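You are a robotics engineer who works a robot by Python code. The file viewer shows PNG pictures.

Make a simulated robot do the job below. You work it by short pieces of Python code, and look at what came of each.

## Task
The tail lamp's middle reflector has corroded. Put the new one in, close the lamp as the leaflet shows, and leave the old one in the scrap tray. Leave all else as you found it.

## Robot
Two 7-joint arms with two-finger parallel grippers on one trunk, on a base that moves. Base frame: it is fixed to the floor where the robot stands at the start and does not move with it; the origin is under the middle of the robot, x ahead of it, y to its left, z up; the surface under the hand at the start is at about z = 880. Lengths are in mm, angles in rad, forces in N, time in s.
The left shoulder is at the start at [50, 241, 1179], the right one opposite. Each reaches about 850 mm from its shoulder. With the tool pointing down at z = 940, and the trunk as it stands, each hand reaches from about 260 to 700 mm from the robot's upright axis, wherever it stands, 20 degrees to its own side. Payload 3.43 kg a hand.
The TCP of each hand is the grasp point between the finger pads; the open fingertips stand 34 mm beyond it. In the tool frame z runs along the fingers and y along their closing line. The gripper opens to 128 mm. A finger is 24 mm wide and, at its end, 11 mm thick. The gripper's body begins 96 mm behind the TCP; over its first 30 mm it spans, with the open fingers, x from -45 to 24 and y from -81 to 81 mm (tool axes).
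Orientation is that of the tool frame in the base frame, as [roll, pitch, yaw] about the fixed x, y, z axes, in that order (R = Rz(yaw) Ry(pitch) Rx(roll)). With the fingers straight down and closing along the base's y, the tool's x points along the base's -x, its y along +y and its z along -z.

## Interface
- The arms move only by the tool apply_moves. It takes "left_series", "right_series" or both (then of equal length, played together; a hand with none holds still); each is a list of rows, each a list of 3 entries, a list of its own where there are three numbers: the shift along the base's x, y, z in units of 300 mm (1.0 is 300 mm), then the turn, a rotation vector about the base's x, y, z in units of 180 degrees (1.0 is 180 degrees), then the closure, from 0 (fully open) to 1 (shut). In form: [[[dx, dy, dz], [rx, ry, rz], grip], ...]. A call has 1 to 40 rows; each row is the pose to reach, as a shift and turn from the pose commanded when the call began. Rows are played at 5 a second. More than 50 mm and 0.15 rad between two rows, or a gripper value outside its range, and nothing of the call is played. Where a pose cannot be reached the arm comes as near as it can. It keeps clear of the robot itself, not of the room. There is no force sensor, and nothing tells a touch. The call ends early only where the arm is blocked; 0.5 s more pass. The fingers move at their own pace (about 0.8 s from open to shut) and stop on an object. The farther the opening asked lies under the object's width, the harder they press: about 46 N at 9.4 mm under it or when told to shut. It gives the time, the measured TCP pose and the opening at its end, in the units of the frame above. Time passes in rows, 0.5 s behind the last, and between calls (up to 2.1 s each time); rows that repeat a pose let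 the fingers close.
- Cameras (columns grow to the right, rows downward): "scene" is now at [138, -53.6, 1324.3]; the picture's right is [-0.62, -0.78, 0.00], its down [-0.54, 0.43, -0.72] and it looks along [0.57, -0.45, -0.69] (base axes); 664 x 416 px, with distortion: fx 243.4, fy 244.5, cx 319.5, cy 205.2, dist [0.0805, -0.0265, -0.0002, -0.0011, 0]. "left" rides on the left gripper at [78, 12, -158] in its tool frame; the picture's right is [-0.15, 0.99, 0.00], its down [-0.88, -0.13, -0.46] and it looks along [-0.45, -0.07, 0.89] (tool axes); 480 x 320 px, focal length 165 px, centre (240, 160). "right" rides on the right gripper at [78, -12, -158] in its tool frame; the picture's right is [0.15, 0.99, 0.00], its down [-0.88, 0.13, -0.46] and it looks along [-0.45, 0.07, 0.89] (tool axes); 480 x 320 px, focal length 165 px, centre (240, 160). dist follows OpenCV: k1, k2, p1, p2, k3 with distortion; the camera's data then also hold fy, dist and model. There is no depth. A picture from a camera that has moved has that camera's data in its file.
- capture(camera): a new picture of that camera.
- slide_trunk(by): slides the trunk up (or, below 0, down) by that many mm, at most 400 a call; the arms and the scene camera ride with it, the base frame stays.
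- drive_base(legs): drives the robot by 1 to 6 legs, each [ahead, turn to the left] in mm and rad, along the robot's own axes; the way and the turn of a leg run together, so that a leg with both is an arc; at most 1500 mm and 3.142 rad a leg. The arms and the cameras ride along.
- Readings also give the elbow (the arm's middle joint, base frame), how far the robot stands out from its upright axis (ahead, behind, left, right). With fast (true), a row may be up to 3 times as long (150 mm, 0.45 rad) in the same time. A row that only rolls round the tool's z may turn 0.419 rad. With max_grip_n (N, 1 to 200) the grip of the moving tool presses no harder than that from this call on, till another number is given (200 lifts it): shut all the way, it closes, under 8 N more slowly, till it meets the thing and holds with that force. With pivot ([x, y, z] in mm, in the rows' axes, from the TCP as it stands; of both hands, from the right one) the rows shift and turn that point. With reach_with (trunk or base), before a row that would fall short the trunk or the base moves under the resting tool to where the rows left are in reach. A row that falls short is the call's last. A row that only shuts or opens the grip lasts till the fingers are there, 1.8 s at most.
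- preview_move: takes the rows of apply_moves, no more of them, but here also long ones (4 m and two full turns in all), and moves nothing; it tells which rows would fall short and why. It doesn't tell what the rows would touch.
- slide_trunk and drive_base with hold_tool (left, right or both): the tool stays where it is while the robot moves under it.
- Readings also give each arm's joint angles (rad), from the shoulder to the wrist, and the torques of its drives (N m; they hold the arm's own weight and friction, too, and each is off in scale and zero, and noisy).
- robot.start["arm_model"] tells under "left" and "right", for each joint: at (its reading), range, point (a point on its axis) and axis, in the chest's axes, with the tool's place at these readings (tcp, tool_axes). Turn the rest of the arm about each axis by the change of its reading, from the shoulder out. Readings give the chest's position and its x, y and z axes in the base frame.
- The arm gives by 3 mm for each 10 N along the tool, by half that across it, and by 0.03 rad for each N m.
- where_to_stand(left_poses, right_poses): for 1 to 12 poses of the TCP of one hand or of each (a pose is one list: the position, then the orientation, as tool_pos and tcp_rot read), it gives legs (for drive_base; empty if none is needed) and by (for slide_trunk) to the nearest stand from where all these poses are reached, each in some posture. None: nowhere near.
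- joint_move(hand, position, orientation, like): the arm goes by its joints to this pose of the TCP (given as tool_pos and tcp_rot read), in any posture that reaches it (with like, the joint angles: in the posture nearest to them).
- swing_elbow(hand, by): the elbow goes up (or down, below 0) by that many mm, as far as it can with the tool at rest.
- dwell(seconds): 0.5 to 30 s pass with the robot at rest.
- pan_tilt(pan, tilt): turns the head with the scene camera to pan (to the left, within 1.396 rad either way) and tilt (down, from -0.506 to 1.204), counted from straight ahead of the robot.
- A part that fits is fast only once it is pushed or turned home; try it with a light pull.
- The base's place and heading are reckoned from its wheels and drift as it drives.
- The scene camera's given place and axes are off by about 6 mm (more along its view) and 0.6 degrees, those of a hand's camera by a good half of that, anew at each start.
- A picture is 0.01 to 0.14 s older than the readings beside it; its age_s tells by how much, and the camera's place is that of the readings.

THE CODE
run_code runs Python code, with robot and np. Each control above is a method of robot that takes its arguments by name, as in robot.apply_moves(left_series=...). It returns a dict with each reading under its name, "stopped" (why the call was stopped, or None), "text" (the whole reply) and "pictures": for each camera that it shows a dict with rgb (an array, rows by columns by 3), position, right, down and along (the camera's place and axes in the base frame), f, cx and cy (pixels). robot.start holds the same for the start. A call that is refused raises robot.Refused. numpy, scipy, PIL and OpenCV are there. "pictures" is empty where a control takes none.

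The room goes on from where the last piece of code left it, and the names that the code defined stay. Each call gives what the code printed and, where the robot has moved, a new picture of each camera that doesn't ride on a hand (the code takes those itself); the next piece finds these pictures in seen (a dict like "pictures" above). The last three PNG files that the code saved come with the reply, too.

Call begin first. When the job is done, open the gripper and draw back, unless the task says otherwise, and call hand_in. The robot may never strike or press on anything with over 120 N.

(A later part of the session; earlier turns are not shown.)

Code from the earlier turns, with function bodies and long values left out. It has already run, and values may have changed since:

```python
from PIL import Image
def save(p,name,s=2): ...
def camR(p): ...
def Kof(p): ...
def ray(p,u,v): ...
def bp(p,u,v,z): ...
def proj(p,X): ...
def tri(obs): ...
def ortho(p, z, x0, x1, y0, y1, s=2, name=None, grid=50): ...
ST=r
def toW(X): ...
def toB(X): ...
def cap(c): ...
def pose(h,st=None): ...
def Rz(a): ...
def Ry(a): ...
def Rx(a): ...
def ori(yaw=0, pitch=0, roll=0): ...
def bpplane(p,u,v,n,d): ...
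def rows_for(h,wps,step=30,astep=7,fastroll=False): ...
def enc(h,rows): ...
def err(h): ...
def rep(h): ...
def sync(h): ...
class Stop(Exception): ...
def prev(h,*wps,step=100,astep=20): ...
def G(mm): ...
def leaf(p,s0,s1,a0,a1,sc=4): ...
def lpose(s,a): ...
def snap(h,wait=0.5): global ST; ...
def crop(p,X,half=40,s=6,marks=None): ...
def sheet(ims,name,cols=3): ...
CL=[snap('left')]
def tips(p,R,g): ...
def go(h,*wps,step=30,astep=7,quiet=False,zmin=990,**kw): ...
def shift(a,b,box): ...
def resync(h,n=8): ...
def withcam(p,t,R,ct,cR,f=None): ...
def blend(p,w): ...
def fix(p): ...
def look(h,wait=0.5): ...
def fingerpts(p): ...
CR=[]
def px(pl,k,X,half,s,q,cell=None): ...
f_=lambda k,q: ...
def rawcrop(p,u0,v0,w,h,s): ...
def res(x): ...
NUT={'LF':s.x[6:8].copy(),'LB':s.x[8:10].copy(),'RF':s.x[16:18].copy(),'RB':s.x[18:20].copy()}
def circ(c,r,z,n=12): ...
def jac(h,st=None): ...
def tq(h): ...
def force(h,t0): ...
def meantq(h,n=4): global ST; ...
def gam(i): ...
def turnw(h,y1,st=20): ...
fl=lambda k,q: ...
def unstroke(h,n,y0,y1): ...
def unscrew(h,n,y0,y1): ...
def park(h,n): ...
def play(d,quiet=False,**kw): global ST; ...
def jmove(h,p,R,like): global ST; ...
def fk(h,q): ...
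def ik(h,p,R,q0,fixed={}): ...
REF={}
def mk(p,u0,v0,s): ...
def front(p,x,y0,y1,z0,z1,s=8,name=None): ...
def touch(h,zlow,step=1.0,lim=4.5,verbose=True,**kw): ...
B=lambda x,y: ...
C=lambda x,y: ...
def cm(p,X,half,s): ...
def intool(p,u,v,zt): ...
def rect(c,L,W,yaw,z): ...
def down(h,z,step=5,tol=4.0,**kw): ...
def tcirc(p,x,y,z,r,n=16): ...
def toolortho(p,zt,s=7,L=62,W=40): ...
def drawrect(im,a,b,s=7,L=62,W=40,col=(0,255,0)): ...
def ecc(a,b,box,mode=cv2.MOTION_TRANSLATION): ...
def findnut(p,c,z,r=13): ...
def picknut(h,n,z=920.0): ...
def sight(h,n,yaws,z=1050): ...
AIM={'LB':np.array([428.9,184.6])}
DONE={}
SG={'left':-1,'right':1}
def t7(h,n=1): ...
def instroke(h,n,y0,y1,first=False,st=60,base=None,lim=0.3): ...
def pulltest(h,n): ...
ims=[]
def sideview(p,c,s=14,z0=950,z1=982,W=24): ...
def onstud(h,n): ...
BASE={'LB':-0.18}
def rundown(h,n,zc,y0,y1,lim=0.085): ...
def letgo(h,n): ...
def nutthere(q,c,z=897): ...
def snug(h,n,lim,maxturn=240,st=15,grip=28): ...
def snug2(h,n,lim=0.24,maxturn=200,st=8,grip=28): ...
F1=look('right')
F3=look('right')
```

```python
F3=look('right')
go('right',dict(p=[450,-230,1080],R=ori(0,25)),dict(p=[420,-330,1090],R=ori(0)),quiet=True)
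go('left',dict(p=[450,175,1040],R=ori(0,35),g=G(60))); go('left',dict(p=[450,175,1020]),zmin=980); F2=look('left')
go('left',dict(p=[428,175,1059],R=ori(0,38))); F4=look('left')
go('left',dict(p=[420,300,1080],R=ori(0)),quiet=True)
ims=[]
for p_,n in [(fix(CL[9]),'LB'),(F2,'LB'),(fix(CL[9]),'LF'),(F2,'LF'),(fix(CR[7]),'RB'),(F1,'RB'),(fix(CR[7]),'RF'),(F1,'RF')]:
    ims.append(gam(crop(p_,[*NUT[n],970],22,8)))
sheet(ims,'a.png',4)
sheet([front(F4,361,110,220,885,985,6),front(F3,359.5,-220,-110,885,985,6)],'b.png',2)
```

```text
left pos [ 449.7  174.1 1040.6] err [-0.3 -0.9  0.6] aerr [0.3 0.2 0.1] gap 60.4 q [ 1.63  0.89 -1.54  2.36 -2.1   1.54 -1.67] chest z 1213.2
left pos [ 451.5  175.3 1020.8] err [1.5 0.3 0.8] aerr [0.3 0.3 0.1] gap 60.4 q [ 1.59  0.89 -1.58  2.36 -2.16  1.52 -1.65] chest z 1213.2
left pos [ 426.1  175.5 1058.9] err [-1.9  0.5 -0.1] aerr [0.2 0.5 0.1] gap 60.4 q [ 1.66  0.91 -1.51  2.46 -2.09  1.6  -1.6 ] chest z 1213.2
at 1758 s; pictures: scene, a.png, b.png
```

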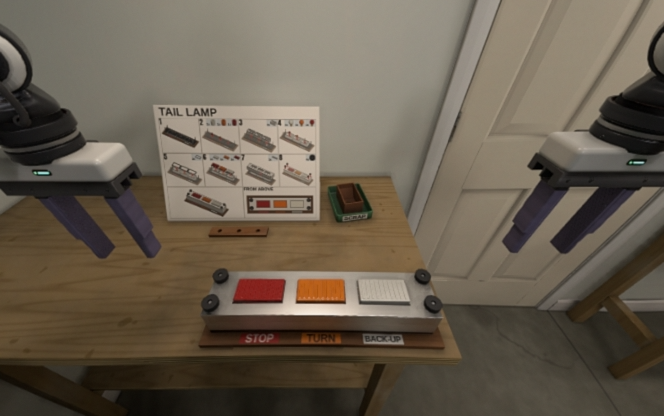

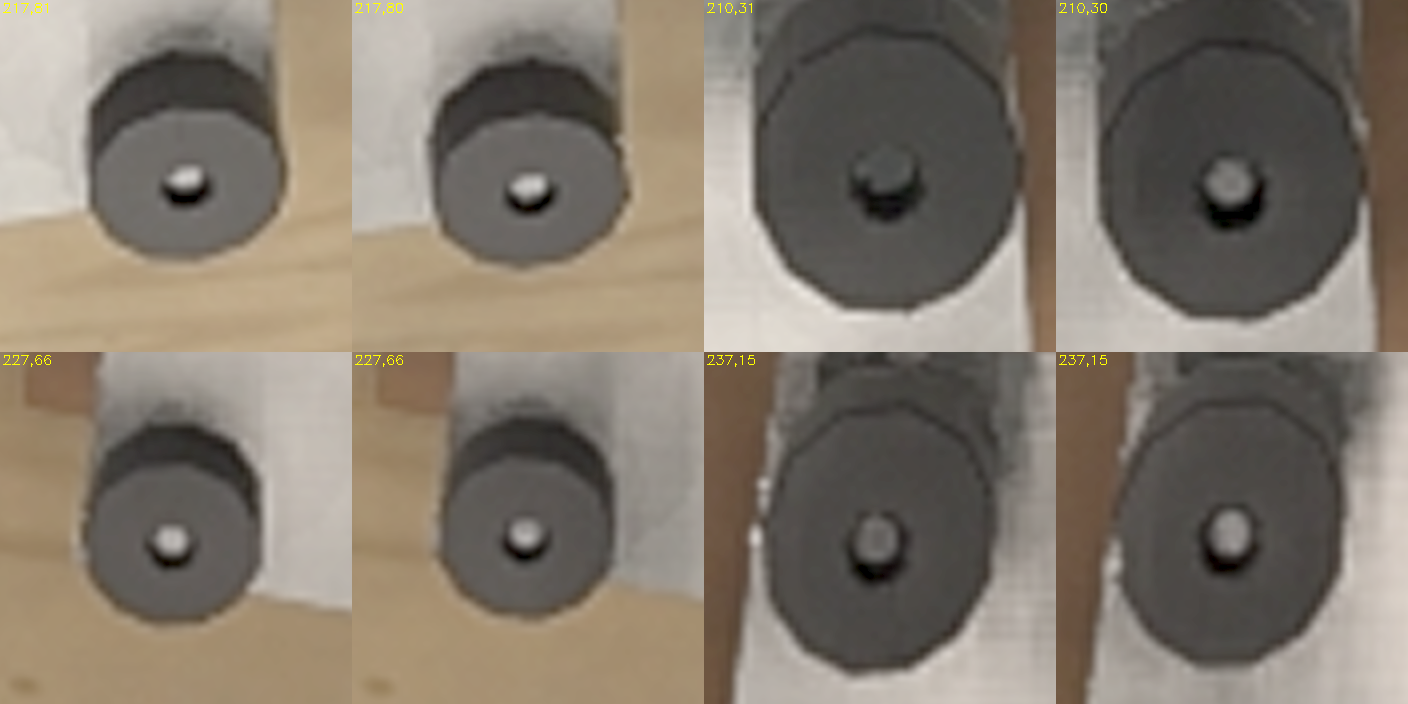

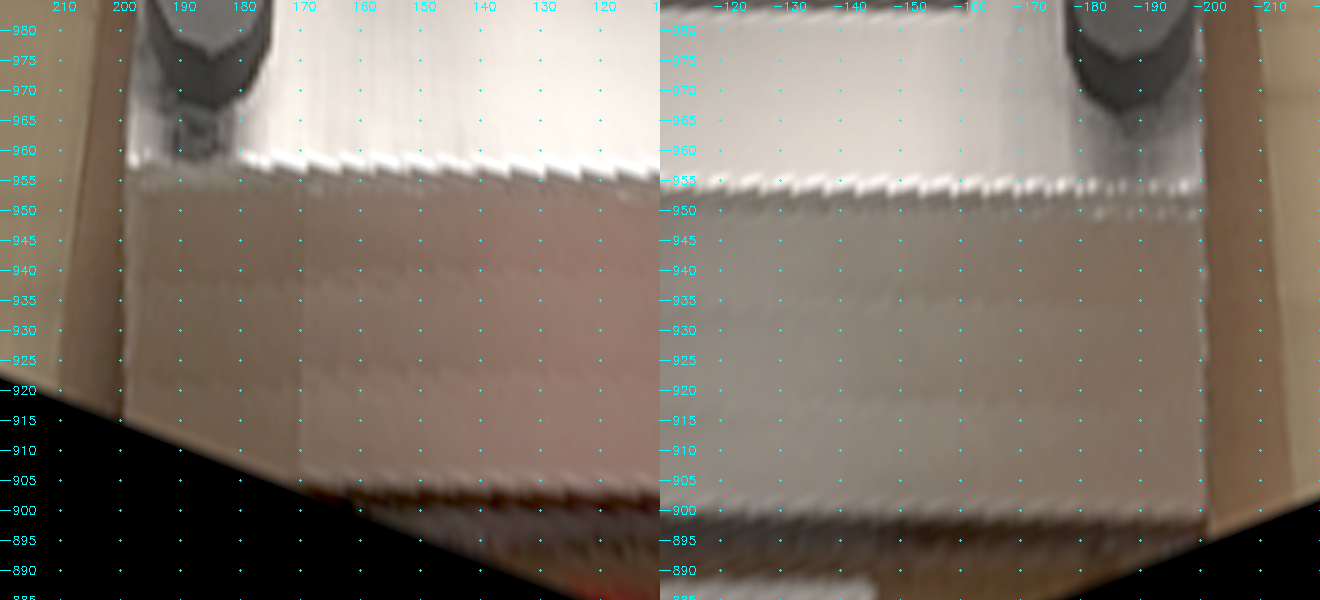

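```python
go('right',dict(p=[440,-150,1070],g=0),dict(p=[440,-1,1040]),dict(p=[440,-1,1030])); q=look('right')
sheet([ortho(REF['M0'],958,340,460,-220,220,3,None,grid=0),ortho(q,958,340,460,-220,220,3,None,grid=0)],'a.png',1)
go('right',dict(p=[440,-150,1100]),dict(p=[400,-340,1150]))
go('left',dict(p=[400,340,1150],g=0),dict(n=3))
s=cap('scene'); Image.fromarray(rawcrop(s,110,90,380,290,3)).save('b.png')
print(ST['left_finger_gap'],ST['right_finger_gap'])
```

```text
right pos [ 439.7   -1.7 1029.2] err [-0.3 -0.7 -0.8] aerr [-0.1  0.  -0.2] gap 127.8 q [ 1.62  0.22 -1.45  1.58  1.62 -1.7   1.37] chest z 1206.2
right pos [ 400.6 -339.9 1148.4] err [ 0.6  0.1 -1.6] aerr [ 0.2 -0.2 -0.1] gap 127.8 q [ 1.94  1.15 -1.44  1.84  1.86 -1.97  0.76] chest z 1208.4
left pos [ 400.2  338.8 1150.3] err [ 0.2 -1.2  0.3] aerr [ 0.1  0.1 -0. ] gap 128.0 q [ 1.96  1.14 -1.46  1.84 -1.27  1.97 -2.37] chest z 1205.7
128.0 127.8
at 1766 s; pictures: scene, a.png, b.png
```

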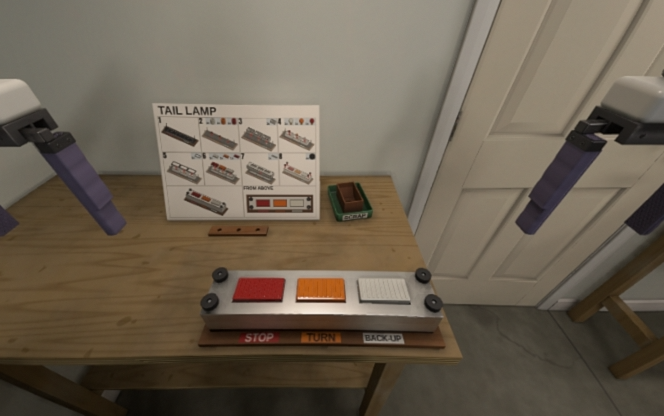

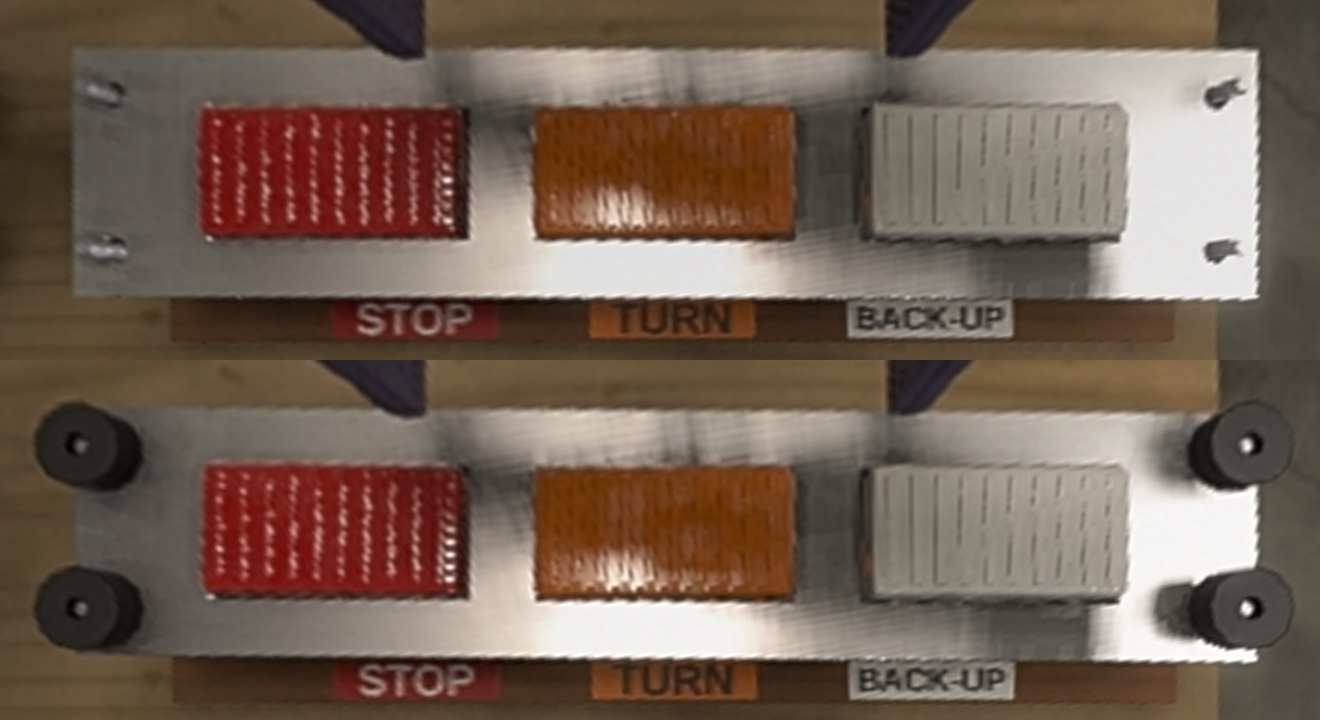

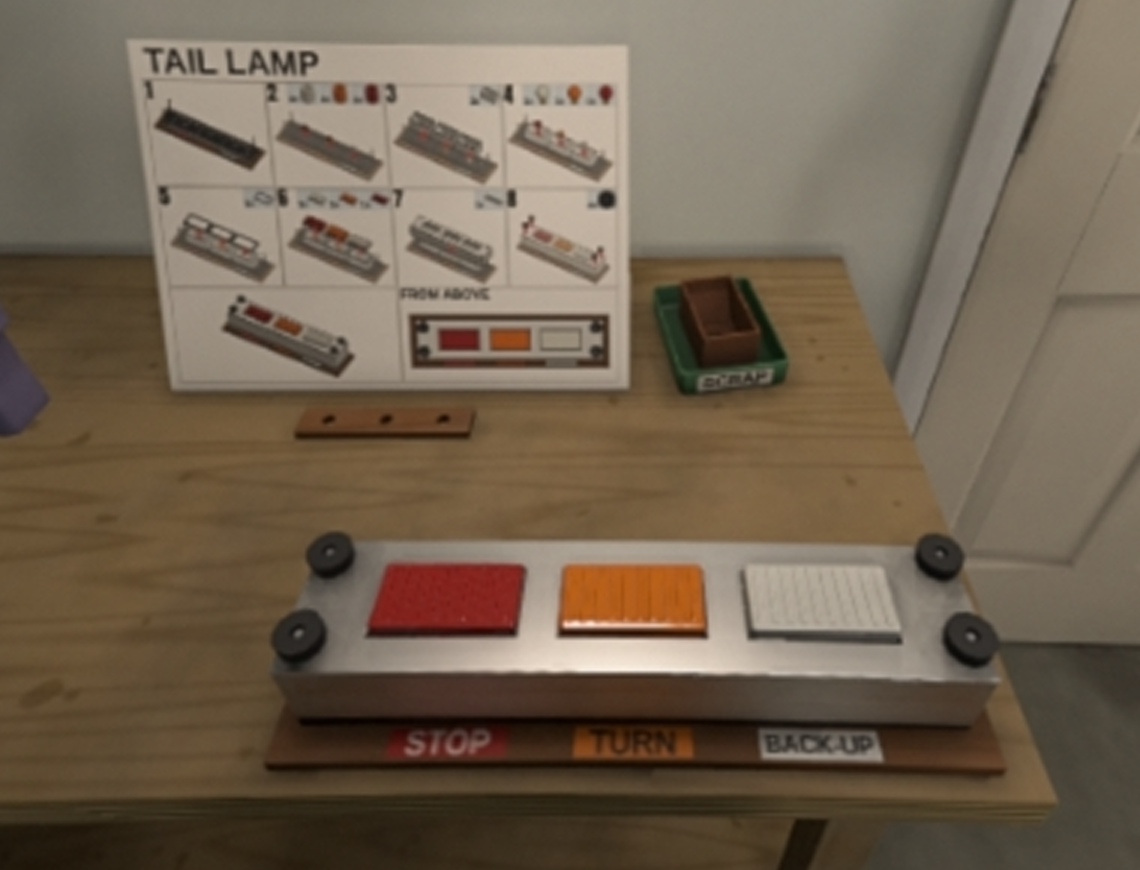

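Request:
hand_in()

```text
Handed in.
```

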